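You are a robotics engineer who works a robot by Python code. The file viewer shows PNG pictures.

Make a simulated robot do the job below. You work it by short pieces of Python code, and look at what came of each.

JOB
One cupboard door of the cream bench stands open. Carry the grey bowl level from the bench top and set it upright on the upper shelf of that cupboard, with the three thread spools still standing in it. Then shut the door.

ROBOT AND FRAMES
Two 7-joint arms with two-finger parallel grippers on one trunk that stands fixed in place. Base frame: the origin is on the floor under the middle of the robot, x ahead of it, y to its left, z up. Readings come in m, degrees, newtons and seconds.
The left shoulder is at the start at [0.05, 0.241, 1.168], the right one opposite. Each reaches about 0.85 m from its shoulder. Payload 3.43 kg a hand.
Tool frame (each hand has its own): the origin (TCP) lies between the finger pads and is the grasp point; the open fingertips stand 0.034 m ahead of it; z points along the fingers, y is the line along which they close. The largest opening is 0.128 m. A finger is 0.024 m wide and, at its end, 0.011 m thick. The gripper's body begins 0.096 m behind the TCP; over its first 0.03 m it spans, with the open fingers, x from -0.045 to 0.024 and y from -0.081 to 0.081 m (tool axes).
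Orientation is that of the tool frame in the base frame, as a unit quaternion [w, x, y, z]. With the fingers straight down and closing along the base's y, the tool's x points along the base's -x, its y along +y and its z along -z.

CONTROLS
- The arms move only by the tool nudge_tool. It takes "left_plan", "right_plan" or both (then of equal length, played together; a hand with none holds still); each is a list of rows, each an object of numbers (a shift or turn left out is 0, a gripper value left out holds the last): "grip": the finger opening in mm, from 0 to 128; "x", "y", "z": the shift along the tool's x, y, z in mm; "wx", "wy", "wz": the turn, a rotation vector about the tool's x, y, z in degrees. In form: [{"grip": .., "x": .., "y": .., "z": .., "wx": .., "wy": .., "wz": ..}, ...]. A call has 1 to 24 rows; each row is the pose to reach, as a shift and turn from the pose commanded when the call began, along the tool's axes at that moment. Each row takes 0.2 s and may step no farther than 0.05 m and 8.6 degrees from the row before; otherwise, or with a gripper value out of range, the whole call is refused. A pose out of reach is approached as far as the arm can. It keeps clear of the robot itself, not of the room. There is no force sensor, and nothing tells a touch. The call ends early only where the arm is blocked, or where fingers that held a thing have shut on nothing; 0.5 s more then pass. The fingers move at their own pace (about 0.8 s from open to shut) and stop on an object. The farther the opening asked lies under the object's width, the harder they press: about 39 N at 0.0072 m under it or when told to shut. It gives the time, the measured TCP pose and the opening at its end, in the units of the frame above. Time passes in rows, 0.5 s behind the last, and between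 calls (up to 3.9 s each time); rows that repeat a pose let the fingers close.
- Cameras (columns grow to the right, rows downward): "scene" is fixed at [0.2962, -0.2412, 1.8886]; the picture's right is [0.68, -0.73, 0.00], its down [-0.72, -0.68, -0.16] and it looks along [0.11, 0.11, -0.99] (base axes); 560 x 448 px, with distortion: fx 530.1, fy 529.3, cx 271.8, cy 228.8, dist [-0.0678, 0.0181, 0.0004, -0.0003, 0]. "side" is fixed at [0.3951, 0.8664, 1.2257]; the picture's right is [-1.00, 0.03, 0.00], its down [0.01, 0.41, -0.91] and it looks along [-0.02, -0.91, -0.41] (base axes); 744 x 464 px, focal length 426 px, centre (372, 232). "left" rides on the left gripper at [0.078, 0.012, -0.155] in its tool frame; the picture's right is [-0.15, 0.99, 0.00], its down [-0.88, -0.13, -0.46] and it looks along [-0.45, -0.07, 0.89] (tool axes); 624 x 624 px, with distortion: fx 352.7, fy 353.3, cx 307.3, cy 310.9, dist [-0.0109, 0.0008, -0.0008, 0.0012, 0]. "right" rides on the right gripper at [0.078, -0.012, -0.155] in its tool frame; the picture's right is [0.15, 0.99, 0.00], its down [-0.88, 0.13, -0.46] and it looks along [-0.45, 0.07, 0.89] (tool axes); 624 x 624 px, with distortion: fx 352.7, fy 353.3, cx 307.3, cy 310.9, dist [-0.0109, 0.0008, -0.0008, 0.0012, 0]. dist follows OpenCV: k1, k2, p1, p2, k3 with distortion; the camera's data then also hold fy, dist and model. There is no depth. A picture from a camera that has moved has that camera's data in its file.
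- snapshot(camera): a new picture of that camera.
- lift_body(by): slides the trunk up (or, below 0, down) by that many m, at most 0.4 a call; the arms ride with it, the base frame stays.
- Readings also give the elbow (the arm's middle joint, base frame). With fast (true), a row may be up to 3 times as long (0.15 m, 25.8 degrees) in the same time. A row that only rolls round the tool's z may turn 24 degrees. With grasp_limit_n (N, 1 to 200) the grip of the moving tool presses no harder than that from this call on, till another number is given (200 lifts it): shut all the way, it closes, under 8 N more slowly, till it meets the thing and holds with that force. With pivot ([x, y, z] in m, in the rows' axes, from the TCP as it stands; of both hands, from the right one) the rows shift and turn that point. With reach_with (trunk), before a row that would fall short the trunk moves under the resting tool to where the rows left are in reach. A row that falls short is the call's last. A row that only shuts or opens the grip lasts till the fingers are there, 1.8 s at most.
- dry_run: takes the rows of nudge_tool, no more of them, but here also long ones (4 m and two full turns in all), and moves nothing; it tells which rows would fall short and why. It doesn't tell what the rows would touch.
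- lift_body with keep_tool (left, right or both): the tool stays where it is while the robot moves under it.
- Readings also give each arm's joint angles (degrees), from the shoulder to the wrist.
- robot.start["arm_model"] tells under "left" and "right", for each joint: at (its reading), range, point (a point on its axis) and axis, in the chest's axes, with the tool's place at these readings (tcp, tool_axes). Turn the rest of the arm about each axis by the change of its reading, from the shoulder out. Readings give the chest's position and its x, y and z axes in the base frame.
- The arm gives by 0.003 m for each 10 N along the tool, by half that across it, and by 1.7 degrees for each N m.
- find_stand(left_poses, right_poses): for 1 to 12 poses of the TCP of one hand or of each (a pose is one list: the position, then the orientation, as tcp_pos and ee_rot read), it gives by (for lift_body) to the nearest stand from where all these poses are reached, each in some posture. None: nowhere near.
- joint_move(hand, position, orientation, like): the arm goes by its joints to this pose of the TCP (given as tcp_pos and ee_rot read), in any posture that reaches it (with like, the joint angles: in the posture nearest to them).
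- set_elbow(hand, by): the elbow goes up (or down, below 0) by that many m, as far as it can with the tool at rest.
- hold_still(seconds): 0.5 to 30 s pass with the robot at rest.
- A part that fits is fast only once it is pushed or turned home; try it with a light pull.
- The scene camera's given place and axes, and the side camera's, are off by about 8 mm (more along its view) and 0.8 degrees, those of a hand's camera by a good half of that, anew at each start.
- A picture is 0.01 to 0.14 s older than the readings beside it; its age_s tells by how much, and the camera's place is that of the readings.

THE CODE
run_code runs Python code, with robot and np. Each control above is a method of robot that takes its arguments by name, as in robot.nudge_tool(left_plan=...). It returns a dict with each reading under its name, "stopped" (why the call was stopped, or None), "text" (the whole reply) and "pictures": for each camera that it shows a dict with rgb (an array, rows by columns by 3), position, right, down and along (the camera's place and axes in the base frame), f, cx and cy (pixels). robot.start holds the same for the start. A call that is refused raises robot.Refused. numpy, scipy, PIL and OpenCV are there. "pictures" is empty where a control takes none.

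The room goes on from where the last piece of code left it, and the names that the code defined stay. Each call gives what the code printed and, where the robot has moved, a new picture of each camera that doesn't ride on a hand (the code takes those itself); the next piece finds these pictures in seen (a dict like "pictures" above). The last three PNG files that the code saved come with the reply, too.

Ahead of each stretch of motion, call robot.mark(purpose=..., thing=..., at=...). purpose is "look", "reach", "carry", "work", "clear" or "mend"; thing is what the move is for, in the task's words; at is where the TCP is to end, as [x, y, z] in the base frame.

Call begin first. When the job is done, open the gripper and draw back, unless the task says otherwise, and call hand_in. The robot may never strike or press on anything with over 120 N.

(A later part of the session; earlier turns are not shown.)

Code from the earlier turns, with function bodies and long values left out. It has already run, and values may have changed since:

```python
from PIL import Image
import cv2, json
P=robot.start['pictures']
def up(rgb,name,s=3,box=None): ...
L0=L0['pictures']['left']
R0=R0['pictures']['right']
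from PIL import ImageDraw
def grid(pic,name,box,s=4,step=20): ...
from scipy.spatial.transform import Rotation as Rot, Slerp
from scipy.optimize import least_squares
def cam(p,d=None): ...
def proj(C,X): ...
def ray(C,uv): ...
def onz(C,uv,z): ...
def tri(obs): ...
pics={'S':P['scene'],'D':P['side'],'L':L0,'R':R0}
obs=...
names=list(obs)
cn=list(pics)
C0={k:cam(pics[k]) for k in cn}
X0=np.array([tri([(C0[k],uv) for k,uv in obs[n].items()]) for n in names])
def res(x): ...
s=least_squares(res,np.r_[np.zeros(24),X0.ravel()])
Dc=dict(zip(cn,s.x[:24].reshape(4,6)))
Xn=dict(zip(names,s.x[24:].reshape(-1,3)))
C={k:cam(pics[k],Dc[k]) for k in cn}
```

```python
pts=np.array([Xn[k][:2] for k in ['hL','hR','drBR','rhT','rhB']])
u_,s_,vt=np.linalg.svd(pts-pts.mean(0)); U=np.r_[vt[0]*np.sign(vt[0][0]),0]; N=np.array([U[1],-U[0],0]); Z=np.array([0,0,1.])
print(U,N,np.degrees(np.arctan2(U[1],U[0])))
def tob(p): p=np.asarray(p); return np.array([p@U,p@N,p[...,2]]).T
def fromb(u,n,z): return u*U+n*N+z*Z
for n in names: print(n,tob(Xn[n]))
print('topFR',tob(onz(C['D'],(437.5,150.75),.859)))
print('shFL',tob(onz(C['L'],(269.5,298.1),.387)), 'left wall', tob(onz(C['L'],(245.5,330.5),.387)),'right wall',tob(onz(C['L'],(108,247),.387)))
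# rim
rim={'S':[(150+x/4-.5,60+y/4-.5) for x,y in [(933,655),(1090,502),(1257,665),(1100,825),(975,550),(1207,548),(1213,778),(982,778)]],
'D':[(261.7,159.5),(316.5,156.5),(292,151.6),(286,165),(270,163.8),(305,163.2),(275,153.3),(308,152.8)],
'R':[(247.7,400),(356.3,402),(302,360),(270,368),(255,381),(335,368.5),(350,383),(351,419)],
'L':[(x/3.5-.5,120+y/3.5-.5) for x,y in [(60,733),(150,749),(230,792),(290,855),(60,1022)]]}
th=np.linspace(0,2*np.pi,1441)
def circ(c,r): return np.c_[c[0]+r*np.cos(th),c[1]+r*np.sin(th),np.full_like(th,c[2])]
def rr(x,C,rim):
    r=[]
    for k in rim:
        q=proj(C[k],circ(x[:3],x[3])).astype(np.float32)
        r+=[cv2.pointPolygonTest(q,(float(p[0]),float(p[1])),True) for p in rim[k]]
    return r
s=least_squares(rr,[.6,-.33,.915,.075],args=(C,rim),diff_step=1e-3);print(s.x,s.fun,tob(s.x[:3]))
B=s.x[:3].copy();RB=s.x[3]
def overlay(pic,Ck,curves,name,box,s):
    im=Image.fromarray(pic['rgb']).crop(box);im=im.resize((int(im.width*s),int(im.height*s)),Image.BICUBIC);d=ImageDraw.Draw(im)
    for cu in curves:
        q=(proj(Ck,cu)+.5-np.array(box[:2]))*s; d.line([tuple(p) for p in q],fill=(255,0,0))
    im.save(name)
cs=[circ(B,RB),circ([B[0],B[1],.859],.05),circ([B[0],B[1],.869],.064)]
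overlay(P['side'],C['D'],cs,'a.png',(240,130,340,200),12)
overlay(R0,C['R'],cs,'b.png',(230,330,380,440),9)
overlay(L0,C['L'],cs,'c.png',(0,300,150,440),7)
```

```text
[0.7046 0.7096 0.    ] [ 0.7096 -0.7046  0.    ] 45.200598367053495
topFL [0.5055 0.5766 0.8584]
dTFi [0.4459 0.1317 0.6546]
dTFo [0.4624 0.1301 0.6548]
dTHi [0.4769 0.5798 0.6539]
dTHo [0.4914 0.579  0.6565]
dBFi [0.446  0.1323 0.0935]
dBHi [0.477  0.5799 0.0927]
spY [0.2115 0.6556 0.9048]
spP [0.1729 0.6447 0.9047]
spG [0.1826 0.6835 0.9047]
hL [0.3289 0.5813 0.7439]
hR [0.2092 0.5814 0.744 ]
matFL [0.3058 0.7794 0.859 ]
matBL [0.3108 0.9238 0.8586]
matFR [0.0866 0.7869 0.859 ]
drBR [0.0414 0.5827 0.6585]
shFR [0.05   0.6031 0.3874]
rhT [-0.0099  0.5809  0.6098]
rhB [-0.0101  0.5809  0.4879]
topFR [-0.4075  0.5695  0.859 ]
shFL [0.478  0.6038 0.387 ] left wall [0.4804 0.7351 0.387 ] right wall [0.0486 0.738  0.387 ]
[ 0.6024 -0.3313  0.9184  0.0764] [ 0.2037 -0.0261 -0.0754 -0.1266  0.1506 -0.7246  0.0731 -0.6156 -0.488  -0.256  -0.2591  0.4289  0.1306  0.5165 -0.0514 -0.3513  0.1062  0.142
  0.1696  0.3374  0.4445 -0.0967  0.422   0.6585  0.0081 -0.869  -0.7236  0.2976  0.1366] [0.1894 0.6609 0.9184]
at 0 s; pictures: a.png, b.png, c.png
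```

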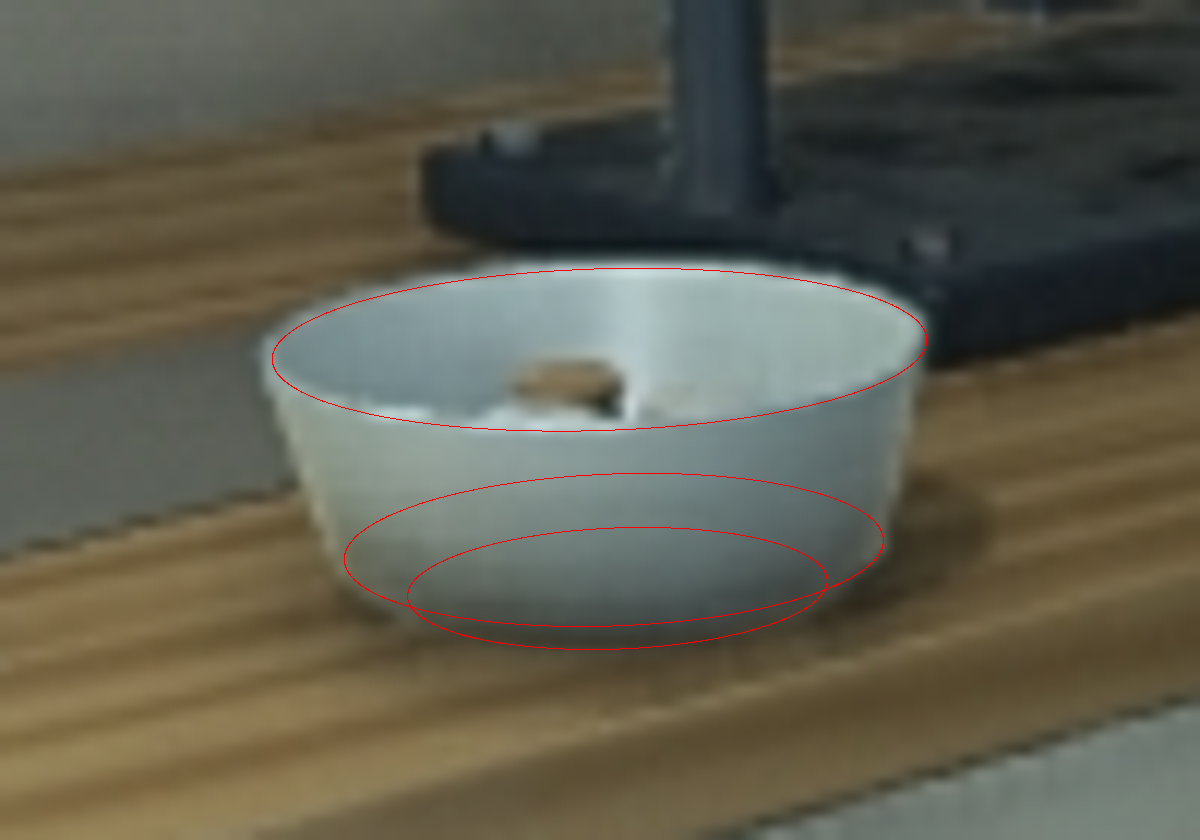

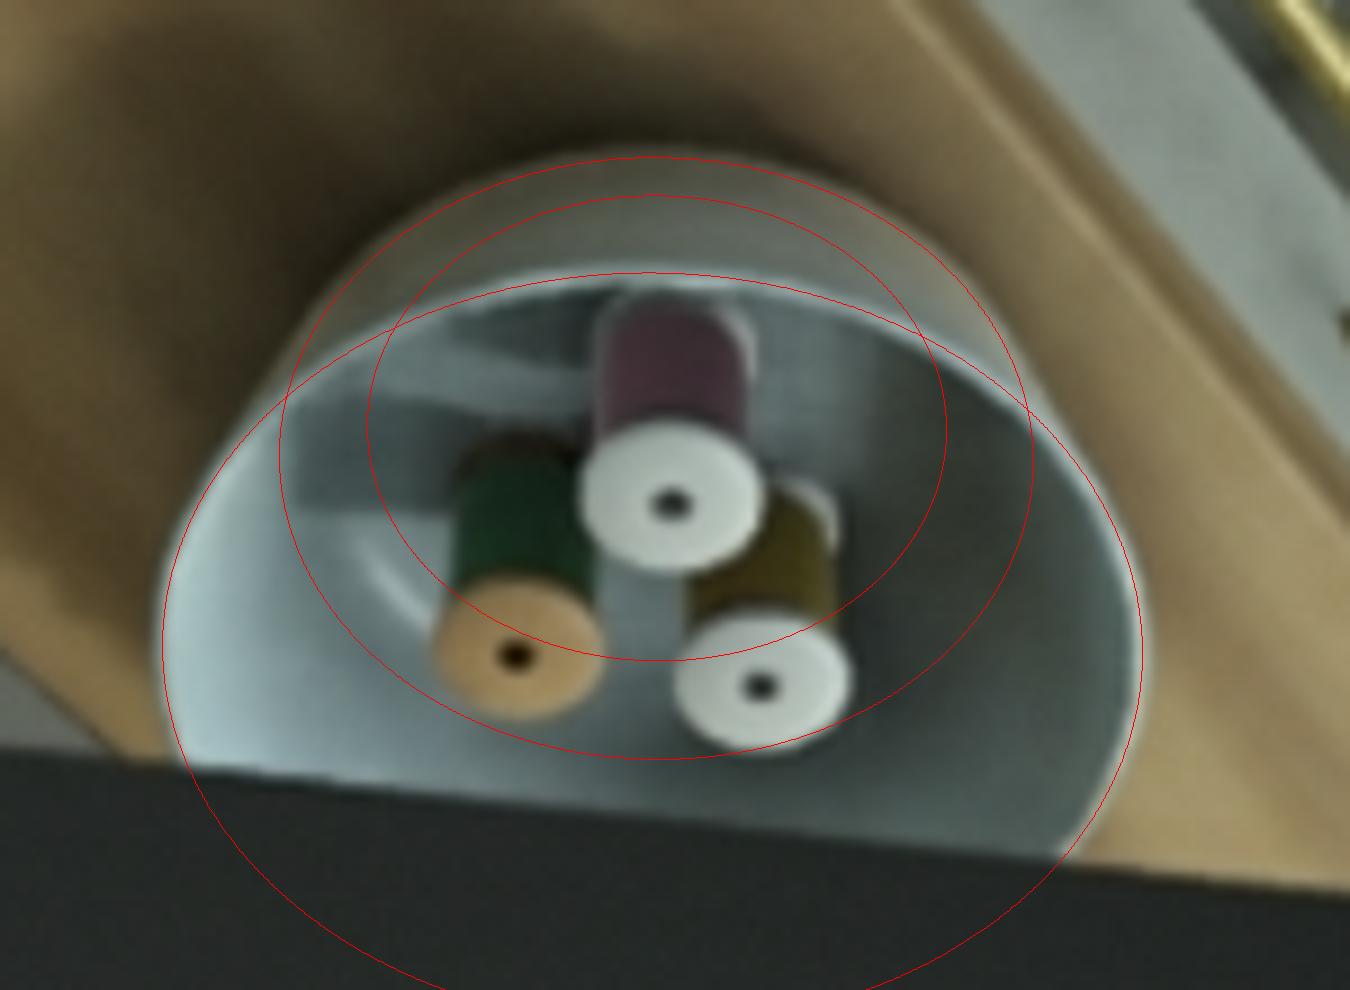

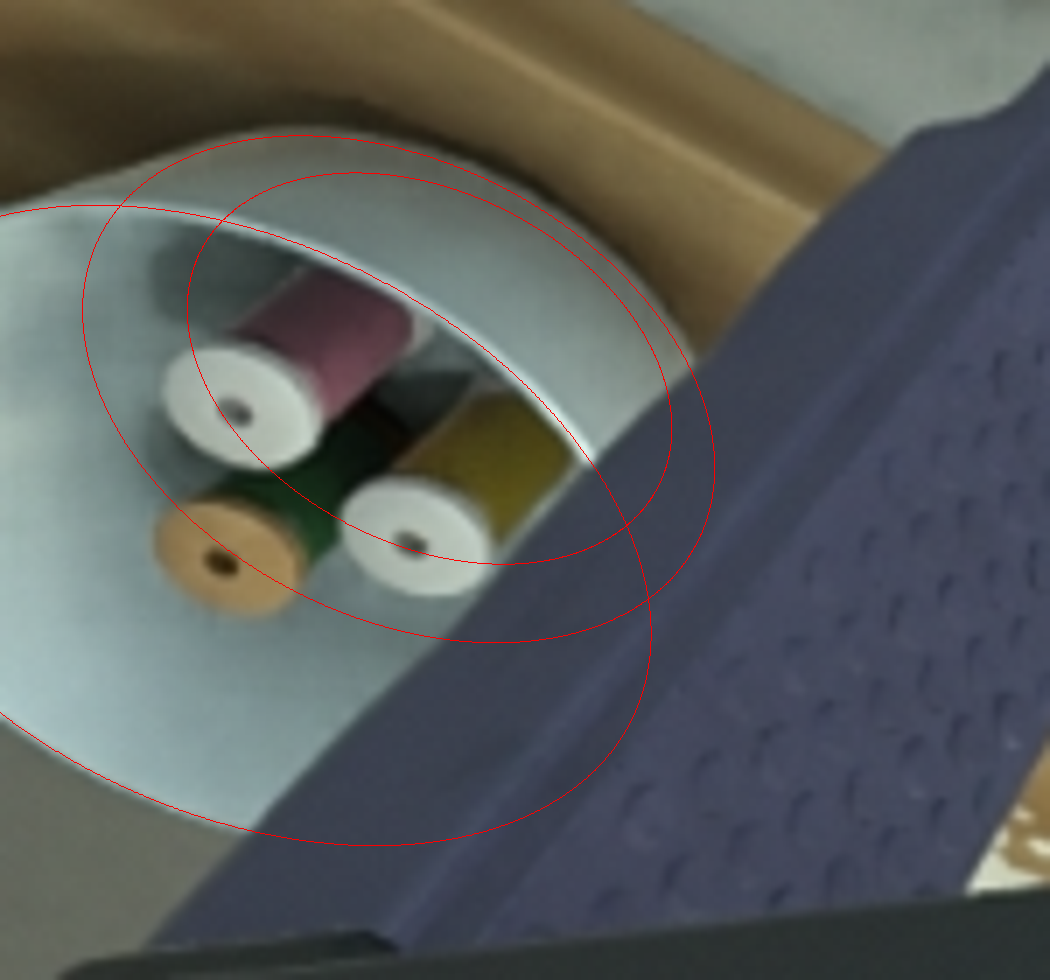

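```python
AM=robot.start['arm_model']
def fk(hand,q,chest):
    m=AM[hand]; Rm=np.eye(3); t=np.zeros(3); pts=[];axs=[]
    for i in range(7):
        p=np.array(m['point'][i]);a=np.array(m['axis'][i]);a=a/np.linalg.norm(a)
        pts.append(Rm@p+t+chest);axs.append(Rm@a)
        Ri=Rot.from_rotvec(a*np.radians(q[i]-m['at'][i])).as_matrix()
        t=t+Rm@(p-Ri@p); Rm=Rm@Ri
    return Rm@np.array(m['tcp'])+t+chest, Rm@np.array(m['tool_axes']).T, np.array(pts),np.array(axs)
def q2R(q): return Rot.from_quat([q[1],q[2],q[3],q[0]]).as_matrix()
def R2q(R): q=Rot.from_matrix(R).as_quat(); return [float(q[3]),float(q[0]),float(q[1]),float(q[2])]
LEAN=12.
def grasp(Bc,yaw,phi=33,d=0.021,lean=None):
    # Bc rim centre; yaw: heading from N toward U
    lean=LEAN if lean is None else lean
    y=np.radians(yaw);f=np.cos(y)*N+np.sin(y)*U; l=np.cross(Z,f) # l: left = toward the bowl centre
    a=np.radians(lean);p=np.radians(phi)
    dn=-Z*np.cos(a)+l*np.sin(a); ty=l*np.cos(a)+Z*np.sin(a)
    tz=f*np.cos(p)+dn*np.sin(p); tx=np.cross(ty,tz)
    back=(d+.012/np.cos(p))/np.tan(p); ahead=.012*np.sin(p); mid=(back-ahead)/2; sag=(back+ahead)**2/8/.075
    rimp=Bc-l*RB+ty*sag/2
    tip=rimp+f*mid+dn*d
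    return tip-.034*tz,np.c_[tx,ty,tz]
state=dict(robot.start)
def pose(h): return np.array(state[h+'_tcp_pos']),q2R(state[h+'_ee_rot'])
def rows(p0,R0_,poses,grips=None):
    out=[]
    for i,(p,R) in enumerate(poses):
        d=R0_.T@(p-p0)*1000; w=np.degrees(Rot.from_matrix(R0_.T@R).as_rotvec())
        r=dict(x=float(d[0]),y=float(d[1]),z=float(d[2]),wx=float(w[0]),wy=float(w[1]),wz=float(w[2]))
        if grips is not None and grips[i] is not None: r['grip']=float(grips[i])
        out.append(r)
    return out
pg,Rg=grasp(B,17);print(pg,tob(pg),Rg)
pre=(pg-0.03*Rg[:,2]+0.035*Z,Rg)
out=grasp(fromb(.17,.44,.95),30)
r=robot.dry_run(right_plan=rows(*pose('right'),[pre,(pg,Rg),(pg+.03*Z,Rg),out]));print(r)
for yaw in (0,10,20):
    ps=[grasp(fromb(.27,.72,.447),yaw),grasp(fromb(.2,.45,.49),30)]
    print(robot.find_stand(right_poses=[list(map(float,p))+R2q(R) for p,R in ps])['text'])
```

```text
[ 0.5644 -0.3936  0.9167] [0.1184 0.6778 0.9167] [[-0.4005  0.4562  0.7947]
 [ 0.4083  0.8653 -0.291 ]
 [-0.8203  0.2079 -0.5327]]
{'stopped': None, 'text': 'right hand would fall short: row 4 (row 4: joint 1, 5 at its end (1 is at the shoulder); short by 0.125 m and 8.0 degrees; the last pose is in reach with the trunk moved by -0.3 m; with reach_with the robot looks for a place from which the rows are in reach)', 'right hand would fall short': 'row 4 (row 4: joint 1, 5 at its end (1 is at the shoulder); short by 0.125 m and 8.0 degrees; the last pose is in reach with the trunk moved by -0.3 m; with reach_with the robot looks for a place from which the rows are in reach)', 'pictures': {}}
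by: -0.3
by: -0.3
by: -0.3
at 0 s; pictures: scene, side
```

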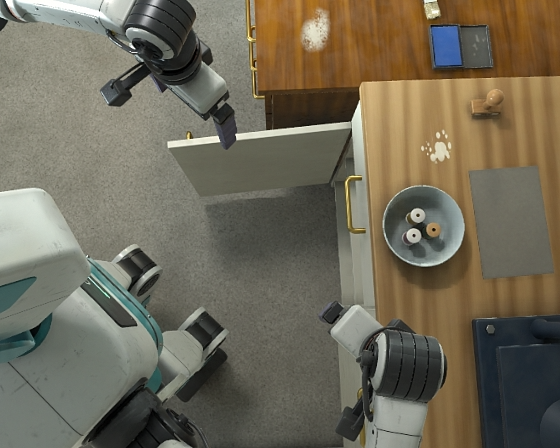

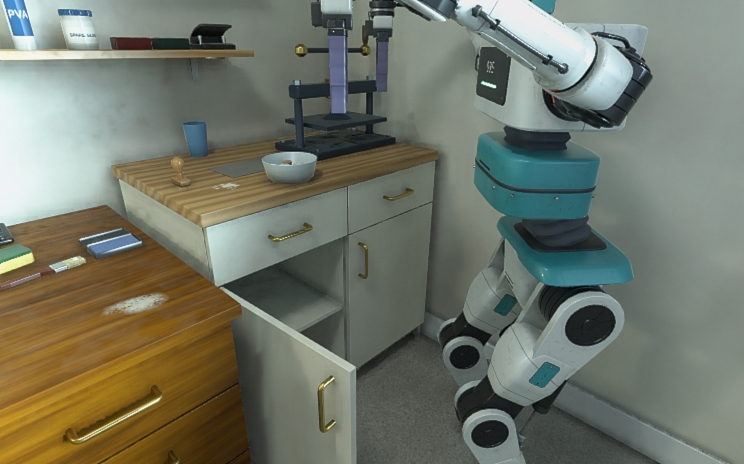

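```python
def jac(hand,q,chest):
    p,R,pts,axs=fk(hand,q,chest)
    J=np.vstack([np.cross(axs,p-pts).T,axs.T]); return p,R,J,pts
def ik(hand,p,R,q0,chest,it=60,lim=True):
    q=np.array(q0,float); rg=np.array(AM[hand]['range'])
    for _ in range(it):
        pp,RR,J,pts=jac(hand,q,chest)
        e=np.r_[p-pp,Rot.from_matrix(R@RR.T).as_rotvec()*.3]
        if np.linalg.norm(e)<1e-4: break
        J=J.copy();J[3:]*=.3
        dq=np.degrees(J.T@np.linalg.solve(J@J.T+1e-5*np.eye(6),e))
        if lim:
            bad=((q<=rg[:,0])&(dq<0))|((q>=rg[:,1])&(dq>0))
            if bad.any():
                J[:,bad]=0; dq=np.degrees(J.T@np.linalg.solve(J@J.T+1e-5*np.eye(6),e))
        dq*=min(1,12/np.abs(dq).max()); q=q+dq
        if lim:q=np.clip(q,rg[:,0],rg[:,1])
    return q,np.linalg.norm(e),pts
def family(hand,p,R,cz,n=60):
    rg=np.array(AM[hand]['range']);rng=np.random.default_rng(0);out=[]
    for _ in range(n):
        q,e,pts=ik(hand,p,R,rng.uniform(rg[:,0],rg[:,1]),np.array([0,0,cz]))
        if e<2e-4 and all(np.abs(q-o[0]).max()>18 for o in out): out.append((q,pts))
    out.sort(key=lambda o:(o[0][5]>0,o[0][1]))
    print(' wrist',out[0][1][5] if out else None, tob(out[0][1][5]) if out else None)
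    for q,pts in out: print('  ',np.round(q),'elbow',np.round(pts[3],2),'b',np.round(tob(pts[3]),2))
for nm,(p,R),cz in [('grasp',grasp(B,17),1.168),('out',grasp(fromb(.19,.44,.95),30),1.168),('low',grasp(fromb(.24,.46,.48),25),.83),('in',grasp(fromb(.28,.72,.447),15),.83)]:
    print(nm);family('right',p,R,cz)
```

```text
grasp
 wrist [ 0.3768 -0.325   1.0424] [0.0349 0.4964 1.0424]
   [ 25. -23.  36. 115. -12. -67. -13.] elbow [ 0.19 -0.13  0.91] b [0.04 0.23 0.91]
   [ 115.  -20.  147.  115.   -6.  -47. -119.] elbow [ 0.32 -0.14  1.28] b [0.13 0.33 1.28]
   [ 16.  -6.  20. 115.  -8. -70.   9.] elbow [ 0.15 -0.22  0.88] b [-0.05  0.26  0.88]
   [ 11.  11.   9. 115.  -3. -72.  27.] elbow [ 0.13 -0.3   0.87] b [-0.12  0.3   0.87]
   [ 17.  52. -24. 115.   8. -69.  73.] elbow [ 0.13 -0.48  0.99] b [-0.25  0.43  0.99]
   [ 110.   62. -140.  115.   15.  -59.  126.] elbow [ 0.2  -0.51  1.21] b [-0.22  0.5   1.21]
   [  91.   68. -116.  115.   15.  -61.  115.] elbow [ 0.18 -0.52  1.16] b [-0.24  0.5   1.16]
   [ 66.  70. -86. 115.  14. -64. 104.] elbow [ 0.17 -0.53  1.12] b [-0.26  0.49  1.12]
   [-66. 121.  34. 115.  15. -58. 130.] elbow [ 0.21 -0.5   1.22] b [-0.21  0.5   1.22]
   [-54. 139.  12. 115.  14. -53. 154.] elbow [ 0.25 -0.44  1.29] b [-0.13  0.49  1.29]
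out
 wrist None None
low
 wrist [ 0.2712 -0.179   0.6039] [0.0641 0.3186 0.6039]
   [-18. -23.  -0. 124. -21. -46.  13.] elbow [-0.02 -0.12  0.55] b [-0.1   0.07  0.55]
   [  92.   28. -147.  124.    7.  -87.  158.] elbow [ 0.33 -0.37  0.82] b [-0.03  0.5   0.82]
   [ 13.  42. -54. 124. -21. -78.  91.] elbow [ 0.12 -0.44  0.6 ] b [-0.23  0.39  0.6 ]
   [  70.   45. -119.  124.   -5.  -88.  132.] elbow [ 0.26 -0.45  0.74] b [-0.13  0.5   0.74]
   [ 30.  48. -74. 124. -17. -83. 105.] elbow [ 0.17 -0.46  0.64] b [-0.21  0.44  0.64]
   [ -12.   11.  -20.  124.  152.   61. -126.] elbow [ 0.   -0.29  0.53] b [-0.21  0.21  0.53]
   [ 26.  47. -70. 124. 162.  82. -78.] elbow [ 0.16 -0.46  0.63] b [-0.21  0.43  0.63]
in
 wrist [ 0.483  -0.2945  0.571 ] [0.1314 0.5502 0.571 ]
   [  83.  -22.  133.   75.   12.  -27. -114.] elbow [ 0.34 -0.14  0.78] b [0.14 0.34 0.78]
   [ 31. -19.  39.  75. -21. -34.   0.] elbow [ 0.22 -0.15  0.58] b [0.04 0.26 0.58]
   [ 23.  -2.  12.  75. -20. -41.  30.] elbow [ 0.19 -0.24  0.55] b [-0.04  0.3   0.55]
   [  90.   29. -147.   75.   16.  -46.  151.] elbow [ 0.33 -0.38  0.81] b [-0.04  0.5   0.81]
   [ 39.  38. -54.  75.  -4. -51.  91.] elbow [ 0.22 -0.42  0.64] b [-0.14  0.45  0.64]
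   [  78.   39. -122.   75.   11.  -49.  132.] elbow [ 0.29 -0.42  0.77] b [-0.09  0.51  0.77]
   [ 60.  43. -91.  75.   4. -51. 113.] elbow [ 0.26 -0.44  0.71] b [-0.13  0.49  0.71]
   [ 34. -22.  46.  75. 160.  32. 172.] elbow [ 0.23 -0.14  0.6 ] b [0.06 0.26 0.6 ]
   [  88.  -17.  143.   75. -164.   29.   52.] elbow [ 0.35 -0.16  0.8 ] b [0.13 0.36 0.8 ]
   [  22.   13.   -8.   75.  164.   46. -128.] elbow [ 0.18 -0.31  0.56] b [-0.09  0.35  0.56]
   [  90.   29. -147.   75. -164.   46.  -29.] elbow [ 0.33 -0.38  0.81] b [-0.04  0.5   0.81]
at 0 s; pictures: none, as the robot has not moved
```

```python
FL=np.diag([-1,-1,1.])
q0=np.array(state['right_joint angles']);ch=np.array([0,0,1.1685])
for flip in (0,1):
  for like in ([17,52,-24,115,8,-69,73],[11,25,0,115,0,-70,45]):
    R=Rg@FL if flip else Rg; lk=np.array(like,float); lk[6]-=180*flip
    p=pg-0.03*Rg[:,2]+0.09*Z
    q1,e,_=ik('right',p,R,lk,ch);print(flip,np.round(q1),e)
    for t in np.linspace(0,1,9):
        pp,RR,pts,_=fk('right',q0+(q1-q0)*t,ch)
        a=pose('right')[0];d=(p-a)/np.linalg.norm(p-a);v=pp-a;dev=np.linalg.norm(v-d*np.clip(v@d,0,np.linalg.norm(p-a)))
        print('   ',np.round(tob(pp),2),'z',np.round(tob(RR[:,2]),2),'wr',np.round(tob(pts[5]),2),'el',np.round(tob(pts[3]),2),round(dev,2))
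print('press corner',tob(onz(C['S'],(472,320),.88)),tob(onz(C['D'],(317,159.5),.859)),tob(onz(C['D'],(394.5,143),.859)),tob(onz(C['D'],(275,148),.859)))
```

```text
0 [ 27.  56. -19. 126.  21. -86.  69.] 1.5618878265654493e-05
    [-0.02  0.5   1.14] z [ 0. -0. -1.] wr [-0.02  0.5   1.38] el [-0.3   0.42  1.32] 0.0
    [0.07 0.48 1.14] z [ 0.47 -0.16 -0.87] wr [-0.04  0.52  1.35] el [-0.32  0.42  1.28] 0.08
    [0.13 0.48 1.19] z [ 0.83 -0.21 -0.52] wr [-0.06  0.53  1.31] el [-0.34  0.43  1.24] 0.15
    [0.16 0.51 1.25] z [ 0.99 -0.1  -0.1 ] wr [-0.07  0.54  1.28] el [-0.34  0.43  1.2 ] 0.21
    [0.16 0.58 1.29] z [0.96 0.17 0.22] wr [-0.07  0.54  1.24] el [-0.34  0.44  1.16] 0.23
    [0.14 0.65 1.28] z [0.81 0.49 0.32] wr [-0.06  0.53  1.21] el [-0.33  0.44  1.12] 0.23
    [0.12 0.7  1.22] z [0.64 0.75 0.16] wr [-0.03  0.52  1.18] el [-0.31  0.45  1.08] 0.19
    [0.11 0.7  1.12] z [ 0.49  0.86 -0.17] wr [-0.01  0.5   1.16] el [-0.28  0.45  1.05] 0.11
    [0.11 0.65 1.02] z [ 0.35  0.77 -0.53] wr [0.02 0.47 1.15] el [-0.25  0.45  1.02] 0.0
0 [ 22.  29.   1. 126.   7. -93.  41.] 4.0797930563369494e-05
    [-0.02  0.5   1.14] z [ 0. -0. -1.] wr [-0.02  0.5   1.38] el [-0.3   0.42  1.32] 0.0
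    [0.07 0.48 1.15] z [ 0.53 -0.15 -0.83] wr [-0.05  0.52  1.35] el [-0.33  0.43  1.27] 0.08
    [0.13 0.49 1.21] z [ 0.89 -0.19 -0.41] wr [-0.08  0.54  1.31] el [-0.34  0.44  1.21] 0.16
    [0.15 0.53 1.29] z [ 0.99 -0.05  0.1 ] wr [-0.09  0.54  1.27] el [-0.34  0.44  1.15] 0.22
    [0.12 0.6  1.33] z [0.86 0.25 0.45] wr [-0.08  0.54  1.23] el [-0.33  0.44  1.09] 0.25
    [0.08 0.68 1.32] z [0.61 0.6  0.52] wr [-0.07  0.54  1.19] el [-0.3   0.43  1.03] 0.25
    [0.06 0.73 1.23] z [0.41 0.87 0.29] wr [-0.04  0.52  1.17] el [-0.26  0.42  0.99] 0.21
    [0.07 0.72 1.12] z [ 0.33  0.93 -0.12] wr [-0.01  0.5   1.15] el [-0.21  0.41  0.95] 0.12
    [0.11 0.65 1.02] z [ 0.35  0.77 -0.53] wr [0.02 0.47 1.15] el [-0.16  0.39  0.92] 0.0
1 [  27.   56.  -19.  126.   21.  -86. -111.] 1.5737921764833985e-05
    [-0.02  0.5   1.14] z [ 0. -0. -1.] wr [-0.02  0.5   1.38] el [-0.3   0.42  1.32] 0.0
    [0.07 0.48 1.14] z [ 0.47 -0.16 -0.87] wr [-0.04  0.52  1.35] el [-0.32  0.42  1.28] 0.08
    [0.13 0.48 1.19] z [ 0.83 -0.21 -0.52] wr [-0.06  0.53  1.31] el [-0.34  0.43  1.24] 0.15
    [0.16 0.51 1.25] z [ 0.99 -0.1  -0.1 ] wr [-0.07  0.54  1.28] el [-0.34  0.43  1.2 ] 0.21
    [0.16 0.58 1.29] z [0.96 0.17 0.22] wr [-0.07  0.54  1.24] el [-0.34  0.44  1.16] 0.23
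    [0.14 0.65 1.28] z [0.81 0.49 0.32] wr [-0.06  0.53  1.21] el [-0.33  0.44  1.12] 0.23
    [0.12 0.7  1.22] z [0.64 0.75 0.16] wr [-0.03  0.52  1.18] el [-0.31  0.45  1.08] 0.19
    [0.11 0.7  1.12] z [ 0.49  0.86 -0.17] wr [-0.01  0.5   1.16] el [-0.28  0.45  1.05] 0.11
    [0.11 0.65 1.02] z [ 0.35  0.77 -0.53] wr [0.02 0.47 1.15] el [-0.25  0.45  1.02] 0.0
1 [  22.   29.    1.  126.    7.  -93. -139.] 4.091352883998456e-05
    [-0.02  0.5   1.14] z [ 0. -0. -1.] wr [-0.02  0.5   1.38] el [-0.3   0.42  1.32] 0.0
    [0.07 0.48 1.15] z [ 0.53 -0.15 -0.83] wr [-0.05  0.52  1.35] el [-0.33  0.43  1.27] 0.08
    [0.13 0.49 1.21] z [ 0.89 -0.19 -0.41] wr [-0.08  0.54  1.31] el [-0.34  0.44  1.21] 0.16
    [0.15 0.53 1.29] z [ 0.99 -0.05  0.1 ] wr [-0.09  0.54  1.27] el [-0.34  0.44  1.15] 0.22
    [0.12 0.6  1.33] z [0.86 0.25 0.45] wr [-0.08  0.54  1.23] el [-0.33  0.44  1.09] 0.25
    [0.08 0.68 1.32] z [0.61 0.6  0.52] wr [-0.07  0.54  1.19] el [-0.3   0.43  1.03] 0.25
    [0.06 0.73 1.23] z [0.41 0.87 0.29] wr [-0.04  0.52  1.17] el [-0.26  0.42  0.99] 0.21
    [0.07 0.72 1.12] z [ 0.33  0.93 -0.12] wr [-0.01  0.5   1.15] el [-0.21  0.41  0.95] 0.12
    [0.11 0.65 1.02] z [ 0.35  0.77 -0.53] wr [0.02 0.47 1.15] el [-0.16  0.39  0.92] 0.0
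press corner [0.0087 0.7505 0.88  ] [-0.0027  0.7752  0.859 ] [-0.389   0.7639  0.859 ] [0.0033 1.0101 0.859 ]
at 0 s; pictures: none, as the robot has not moved
```

```python
print('wall',tob(onz(C['D'],(568,406),0)),tob(onz(C['R'],(205,57),0)),tob(onz(C['L'],(43,90),0)))
print('drawer handle',tob(onz(C['S'],(344.5,185),.744)),tob(onz(C['S'],(347,225),.744)))
PHI=31;DD=.02
def G(Bc,yaw): return grasp(np.array(Bc),yaw,PHI,DD)
pg,Rg=G(B,15);pre=(pg-0.03*Rg[:,2]+0.07*Z,Rg)
q=np.array([22,42,-10,126,12,-90,54.])
keys=[(pre,1.168),((pg,Rg),1.168),(G(B+.03*Z,15),1.168),(G(fromb(.27,.47,.95),15),1.168),(G(fromb(.28,.435,.90),15),1.168),(G(fromb(.28,.435,.80),15),1.168),(G(fromb(.28,.435,.48),15),.848),(G(fromb(.28,.6,.47),12),.848),(G(fromb(.28,.71,.447),10),.848)]
prev=keys[0]
for k in keys:
    for t in np.linspace(0,1,8):
        p=prev[0][0]*(1-t)+k[0][0]*t;R=Slerp([0,1],Rot.from_matrix([prev[0][1],k[0][1]]))(t).as_matrix()
        q,e,pts=ik('right',p,R,q,np.array([0,0,prev[1]*(1-t)+k[1]*t]))
    print(np.round(q),round(e,4),'el',np.round(pts[3],2),np.round(tob(pts[3]),2),'wr',np.round(pts[5],2),np.round(tob(pts[5]),3),'tcp',np.round(p,2));prev=k
```

```text
wall [-0.4733 -0.0558  0.    ] [-0.4254  0.5799  0.    ] [-0.4287  0.6044  0.    ]
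drawer handle [0.3125 0.543  0.744 ] [0.2223 0.5429 0.744 ]
[ 19.  41.  -9. 126.   7. -88.  58.] 0.0 el [ 0.14 -0.44  0.95] [-0.21  0.41  0.95] wr [ 0.35 -0.3   1.12] [0.032 0.463 1.121] tcp [ 0.54 -0.38  1.  ]
[ 11.  38. -12. 116.  -0. -72.  62.] 0.0 el [ 0.12 -0.43  0.93] [-0.22  0.39  0.93] wr [ 0.37 -0.31  1.04] [0.041 0.487 1.036] tcp [ 0.56 -0.39  0.92]
[ 15.  39. -11. 118.   3. -76.  60.] 0.0 el [ 0.13 -0.43  0.94] [-0.22  0.4   0.94] wr [ 0.37 -0.31  1.07] [0.041 0.487 1.066] tcp [ 0.56 -0.39  0.95]
[  19.   18.  -40.  131.  -27. -103.   66.] 0.0 el [ 0.16 -0.32  0.89] [-0.12  0.34  0.89] wr [ 0.3  -0.12  1.07] [0.122 0.296 1.067] tcp [ 0.48 -0.2   0.95]
[ 13.  16. -47. 126. -35. -99.  73.] 0.0 el [ 0.13 -0.31  0.88] [-0.13  0.32  0.88] wr [ 0.28 -0.09  1.02] [0.132 0.261 1.017] tcp [ 0.47 -0.17  0.9 ]
[  7.  19. -50. 113. -40. -85.  87.] 0.0 el [ 0.1  -0.33  0.87] [-0.16  0.3   0.87] wr [ 0.28 -0.09  0.92] [0.132 0.261 0.917] tcp [ 0.47 -0.17  0.8 ]
[  7.  19. -50. 113. -40. -85.  87.] 0.0 el [ 0.1  -0.33  0.55] [-0.16  0.3   0.55] wr [ 0.28 -0.09  0.6 ] [0.132 0.261 0.597] tcp [ 0.47 -0.17  0.48]
[ 18.  26. -38.  96. -24. -69.  86.] 0.0 el [ 0.15 -0.37  0.58] [-0.15  0.37  0.58] wr [ 0.4  -0.19  0.59] [0.141 0.419 0.587] tcp [ 0.58 -0.28  0.47]
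[ 28.  26. -36.  74. -19. -54.  86.] 0.0 el [ 0.2  -0.37  0.6 ] [-0.12  0.4   0.6 ] wr [ 0.48 -0.26  0.56] [0.148 0.524 0.564] tcp [ 0.66 -0.36  0.45]
at 0 s; pictures: none, as the robot has not moved
```

```python
def swing(q1,hand='right'):
    a=fk(hand,q0,ch)[0];p=fk(hand,q1,ch)[0];d=(p-a)/np.linalg.norm(p-a);dev=0;eu=0;tu=[]
    for t in np.linspace(0,1,21):
        pp,RR,pts,_=fk(hand,q0+(q1-q0)*t,ch);v=pp-a
        dev=max(dev,np.linalg.norm(v-d*np.clip(v@d,0,np.linalg.norm(p-a))));eu=min(eu,pts[3]@U)
    return round(dev,3),round(eu,3)
for dz in (.07,.12):
  for yaw,phi in ((15,31),(15,45),(30,45),(15,55)):
    R=grasp(B,yaw,phi)[1]
    for like in ([22,42,-10,126,12,-90,54.],[27,60,-20,126,21,-86,69],[20,75,-20,126,21,-86,90]):
        q1,e,pts=ik('right',pg-0.03*Rg[:,2]+dz*Z,R,like,ch);print(dz,yaw,phi,np.round(q1),round(e,3),swing(q1),np.round(tob(pts[3]),2))
overlay(P['side'],C['D'],[np.array([fromb(u,n,0) for n in np.linspace(-.3,.7,20)]) for u in (-.43,-.47)]+[np.array([fromb(-.41,.57,z) for z in (0,1.3)])],'a.png',(380,100,744,464),3)
overlay(L0,C['L'],[np.array([fromb(u,n,0) for n in np.linspace(.2,.7,20)]) for u in (-.43,-.47)],'b.png',(0,0,200,150),4)
```

```text
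0.07 15 31 [ 19.  41.  -9. 126.   7. -88.  58.] 0.0 (np.float64(0.234), np.float64(-0.343)) [-0.21  0.41  0.95]
0.07 15 31 [ 25.  56. -23. 126.  14. -85.  74.] 0.0 (np.float64(0.224), np.float64(-0.343)) [-0.25  0.45  1.01]
0.07 15 31 [ 29.  60. -29. 126.  16. -83.  79.] 0.0 (np.float64(0.22), np.float64(-0.344)) [-0.26  0.46  1.03]
0.07 15 45 [ 28.  41.  -7. 120.  24. -98.  52.] 0.0 (np.float64(0.277), np.float64(-0.343)) [-0.19  0.44  0.97]
0.07 15 45 [ 33.  55. -20. 120.  33. -91.  66.] 0.0 (np.float64(0.262), np.float64(-0.344)) [-0.23  0.46  1.03]
0.07 15 45 [ 36.  59. -26. 120.  36. -88.  70.] 0.0 (np.float64(0.257), np.float64(-0.345)) [-0.24  0.47  1.05]
0.07 30 45 [ 23.  47.  -1. 119.  40. -88.  40.] 0.0 (np.float64(0.278), np.float64(-0.343)) [-0.23  0.44  0.98]
0.07 30 45 [ 27.  64. -15. 119.  48. -75.  53.] 0.0 (np.float64(0.257), np.float64(-0.344)) [-0.28  0.46  1.05]
0.07 30 45 [ 31.  70. -23. 119.  50. -71.  57.] 0.0 (np.float64(0.249), np.float64(-0.345)) [-0.29  0.46  1.08]
0.07 15 55 [  35.   40.   -6.  113.   33. -105.   49.] 0.0 (np.float64(0.308), np.float64(-0.344)) [-0.17  0.45  0.98]
0.07 15 55 [ 39.  54. -20. 113.  44. -96.  61.] 0.0 (np.float64(0.291), np.float64(-0.345)) [-0.22  0.47  1.03]
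0.07 15 55 [ 42.  58. -25. 113.  47. -93.  64.] 0.0 (np.float64(0.285), np.float64(-0.345)) [-0.23  0.48  1.05]
0.12 15 31 [ 28.  41.  -9. 127.  12. -95.  55.] 0.0 (np.float64(0.253), np.float64(-0.343)) [-0.19  0.44  0.97]
0.12 15 31 [ 33.  55. -21. 127.  20. -91.  70.] 0.0 (np.float64(0.241), np.float64(-0.344)) [-0.23  0.46  1.03]
0.12 15 31 [ 37.  59. -26. 127.  22. -90.  74.] 0.0 (np.float64(0.237), np.float64(-0.345)) [-0.24  0.47  1.05]
0.12 15 45 [  37.   40.   -7.  120.   27. -106.   51.] 0.0 (np.float64(0.297), np.float64(-0.344)) [-0.16  0.46  0.99]
0.12 15 45 [ 42.  54. -19. 120.  37. -98.  63.] 0.0 (np.float64(0.281), np.float64(-0.345)) [-0.21  0.48  1.04]
0.12 15 45 [ 45.  58. -24. 120.  40. -95.  67.] 0.0 (np.float64(0.276), np.float64(-0.346)) [-0.22  0.48  1.06]
0.12 30 45 [ 32.  47.  -1. 118.  43. -96.  40.] 0.0 (np.float64(0.301), np.float64(-0.344)) [-0.2   0.46  1.  ]
0.12 30 45 [ 36.  63. -15. 118.  52. -84.  51.] 0.0 (np.float64(0.279), np.float64(-0.345)) [-0.26  0.47  1.06]
0.12 30 45 [ 40.  67. -21. 118.  55. -80.  54.] 0.0 (np.float64(0.272), np.float64(-0.347)) [-0.27  0.47  1.08]
0.12 15 55 [  44.   40.   -7.  112.   35. -112.   48.] 0.0 (np.float64(0.327), np.float64(-0.345)) [-0.15  0.47  1.01]
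0.12 15 55 [  48.   52.  -20.  112.   47. -103.   59.] 0.0 (np.float64(0.309), np.float64(-0.346)) [-0.2   0.49  1.05]
0.12 15 55 [  51.   56.  -24.  112.   50. -100.   62.] 0.0 (np.float64(0.304), np.float64(-0.347)) [-0.21  0.49  1.07]
at 0 s; pictures: a.png, b.png
```

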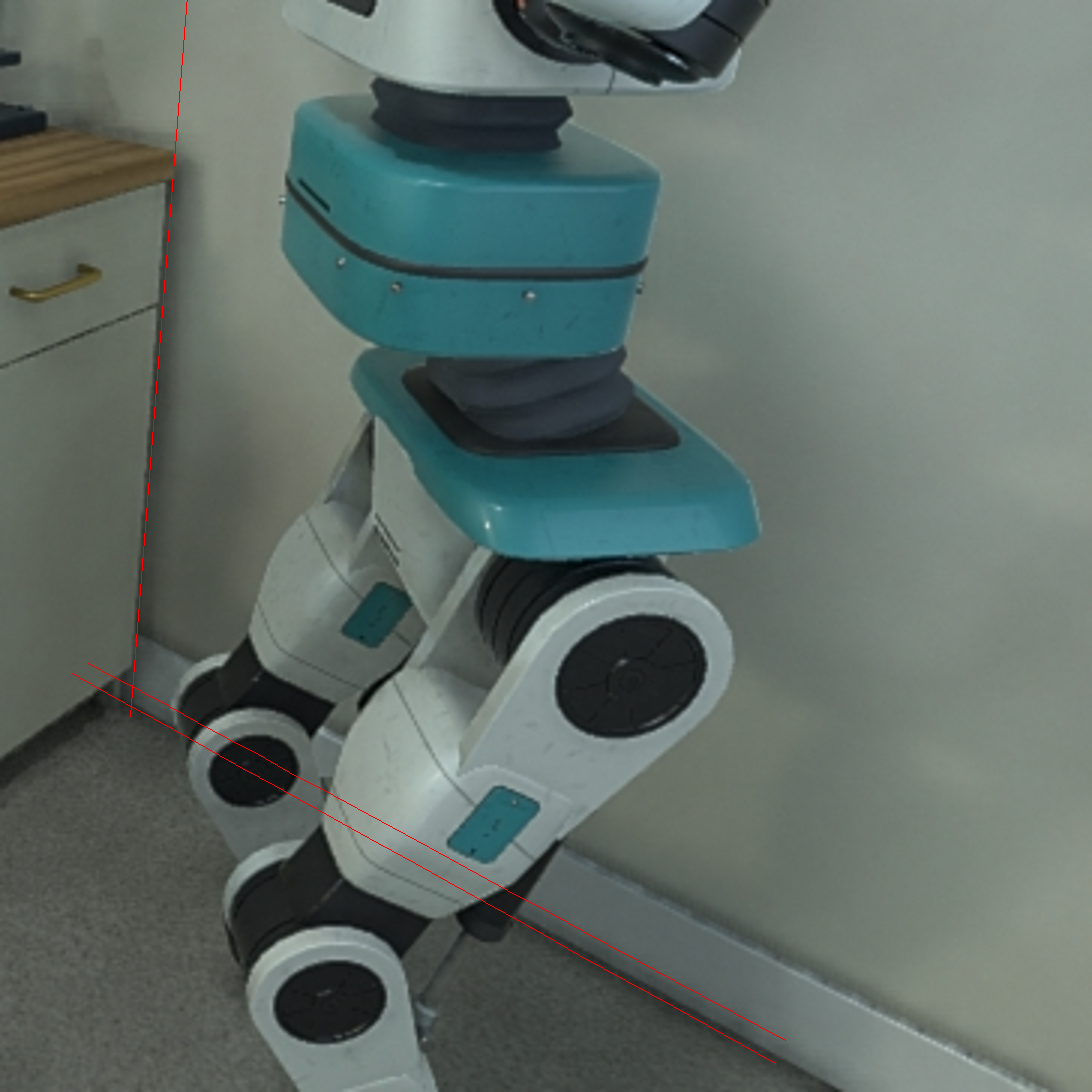

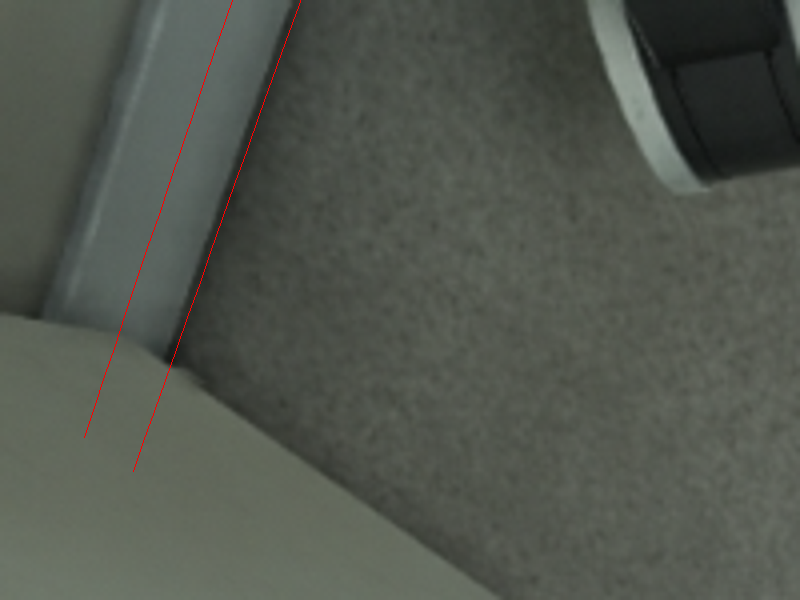

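```python
for dz in (.07,.09):
  for yaw,phi in ((15,22),(15,18),(15,14)):
    R=grasp(B,yaw,phi)[1]
    for like in ([12,42,-15,126,0,-80,60.],[20,55,-25,126,5,-76,75]):
        q1,e,pts=ik('right',pg-0.02*Rg[:,2]+dz*Z,R,like,ch);print(dz,yaw,phi,np.round(q1),round(e,3),swing(q1),np.round(tob(pts[3]),2))
```

```text
0.07 15 22 [ 14.  41. -13. 126.  -6. -79.  64.] 0.0 (np.float64(0.205), np.float64(-0.342)) [-0.22  0.4   0.94]
0.07 15 22 [ 20.  53. -25. 126.  -2. -80.  78.] 0.0 (np.float64(0.199), np.float64(-0.342)) [-0.25  0.44  1.  ]
0.07 15 18 [ 12.  40. -14. 126. -12. -76.  66.] 0.0 (np.float64(0.193), np.float64(-0.342)) [-0.23  0.39  0.94]
0.07 15 18 [ 19.  52. -26. 126.  -9. -78.  80.] 0.0 (np.float64(0.188), np.float64(-0.342)) [-0.25  0.43  0.99]
0.07 15 14 [ 10.  39. -15. 125. -19. -73.  69.] 0.0 (np.float64(0.182), np.float64(-0.342)) [-0.23  0.38  0.93]
0.07 15 14 [ 17.  51. -27. 125. -15. -77.  82.] 0.0 (np.float64(0.178), np.float64(-0.342)) [-0.25  0.43  0.98]
0.09 15 22 [ 17.  41. -13. 127.  -3. -82.  62.] 0.0 (np.float64(0.212), np.float64(-0.342)) [-0.22  0.41  0.95]
0.09 15 22 [ 23.  54. -24. 127.   1. -82.  76.] 0.0 (np.float64(0.205), np.float64(-0.343)) [-0.25  0.44  1.  ]
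0.09 15 18 [ 15.  41. -14. 127. -10. -79.  64.] 0.0 (np.float64(0.2), np.float64(-0.342)) [-0.22  0.4   0.94]
0.09 15 18 [ 21.  53. -26. 127.  -6. -81.  78.] 0.0 (np.float64(0.194), np.float64(-0.342)) [-0.25  0.44  0.99]
0.09 15 14 [ 13.  40. -15. 127. -16. -76.  67.] 0.0 (np.float64(0.188), np.float64(-0.342)) [-0.22  0.39  0.94]
0.09 15 14 [ 19.  52. -27. 127. -12. -79.  80.] 0.0 (np.float64(0.183), np.float64(-0.342)) [-0.25  0.43  0.99]
at 0 s; pictures: none, as the robot has not moved
```

```python
def upd(r,show=True):
    state.update({k:v for k,v in r.items() if k!='pictures'})
    if show: print(r['stopped']); print(r['text'])
    return r
def L(p): return [float(x) for x in p]
ppre=pg-0.02*Rg[:,2]+.07*Z;Rpre=grasp(B,15,16)[1]
q1,e,pts=ik('right',ppre,Rpre,[11,40,-14,126,-15,-75,67],ch)
robot.mark(purpose='reach',thing='grey bowl',at=L(pg))
r=upd(robot.joint_move(hand='right',position=L(ppre),orientation=R2q(Rpre),like=L(q1)))
R1=robot.snapshot(camera='right')['pictures']['right']
overlay(R1,cam(R1,Dc['R']),[circ(B,RB)],'a.png',(0,0,624,624),2)
```

```text
None
time_s: 5.1
left_tcp_pos: [0.437, 0.0633, 1.1499]
left_ee_rot: [-0.001, -0.002, 1.0, 0.0]
left_gripper_width: 0.1281
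left_joint angles: [115.2, 19.4, -84.3, 84.8, -66.8, 105.4, -110.1]
left_elbow: [0.3212, 0.3264, 1.2991]
right_tcp_pos: [0.5468, -0.3855, 0.9979]
right_ee_rot: [0.602, 0.265, 0.75, -0.074]
right_gripper_width: 0.1281
right_joint angles: [19.4, 54.1, -29.7, 125.3, -11.8, -78.1, 83.9]
right_elbow: [0.1296, -0.4832, 0.9948]
trunk travel left (down, up): [-0.34, 0.061]
chest position: [0.0001, -0.0, 1.169]
chest axes: [[1.0, 0.0, 0.0], [0.0, 1.0, 0.0], [0.0, 0.0, 1.0]]
at 5 s; pictures: scene, side, a.png
```

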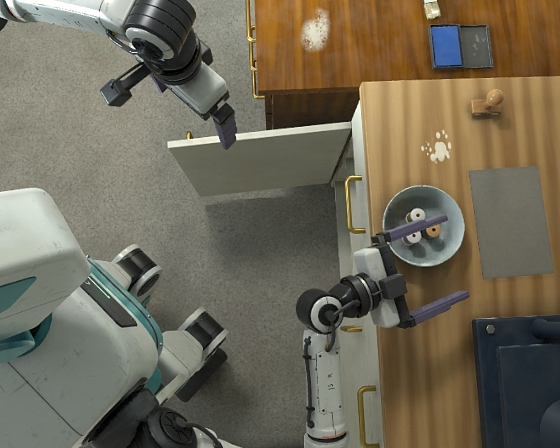

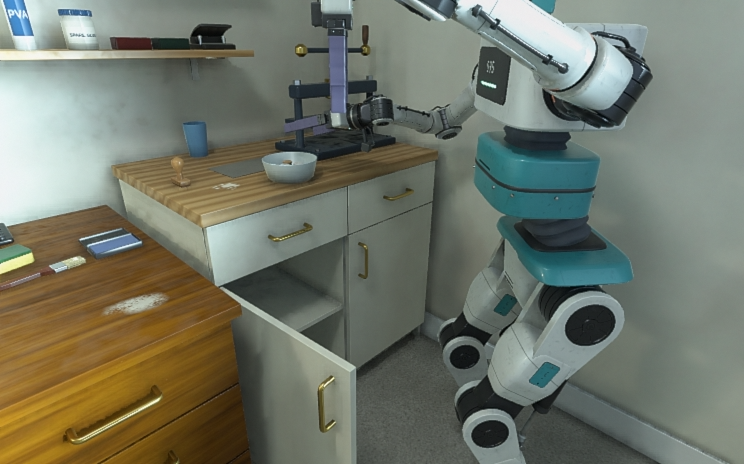

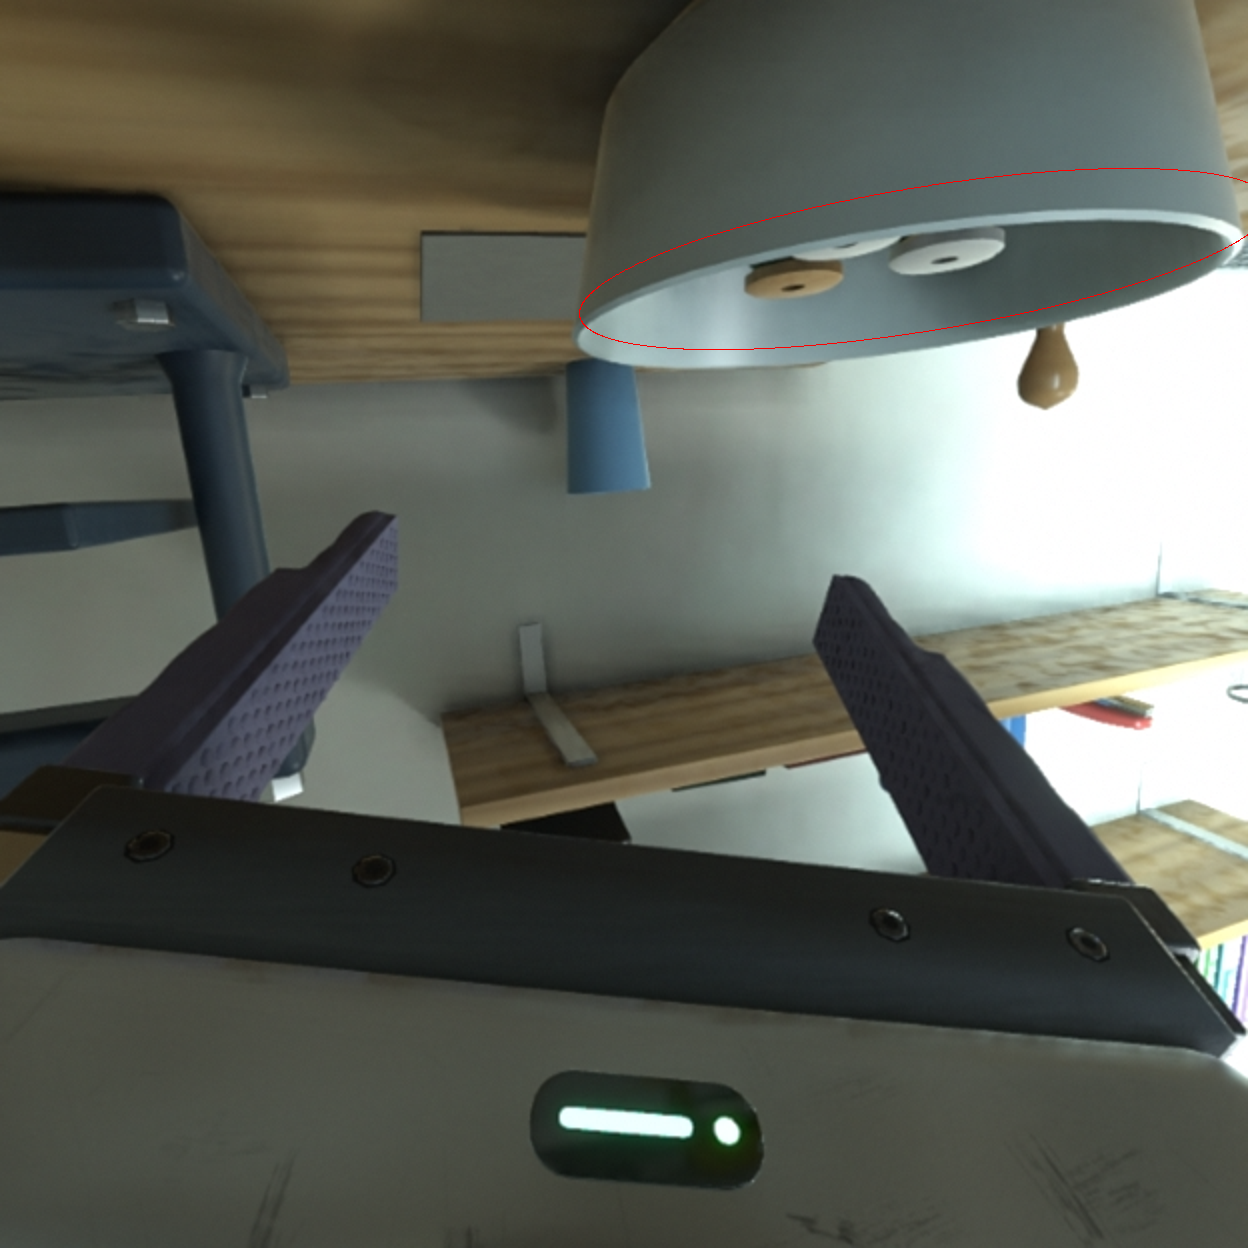

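```python
S1=seen['scene'];D1=seen['side']
def tips(p,R,w=.128):
    return [np.array([p+R@np.array(v) for v in [(.012,s*w/2,-.05),(.012,s*w/2,.034),(-.012,s*w/2,.034),(-.012,s*w/2,-.05)]]) for s in (-1,1)]
pR1=pose('right')
overlay(R1,cam(R1),tips(*pR1)+[circ(B,RB)],'a.png',(150,50,624,350),3.4)
overlay(L0,cam(L0),tips(*pose('left')),'b.png',(150,220,480,350),4)
overlay(S1,C['S'],tips(*pR1),'c.png',(370,180,490,330),8)
print(pR1[1].T@(R1['position']-pR1[0]),pR1[1].T@R1['along'])
```

```text
[ 0.0786 -0.0117 -0.1544] [-0.4511  0.0666  0.8899]
at 5 s; pictures: a.png, b.png, c.png
```

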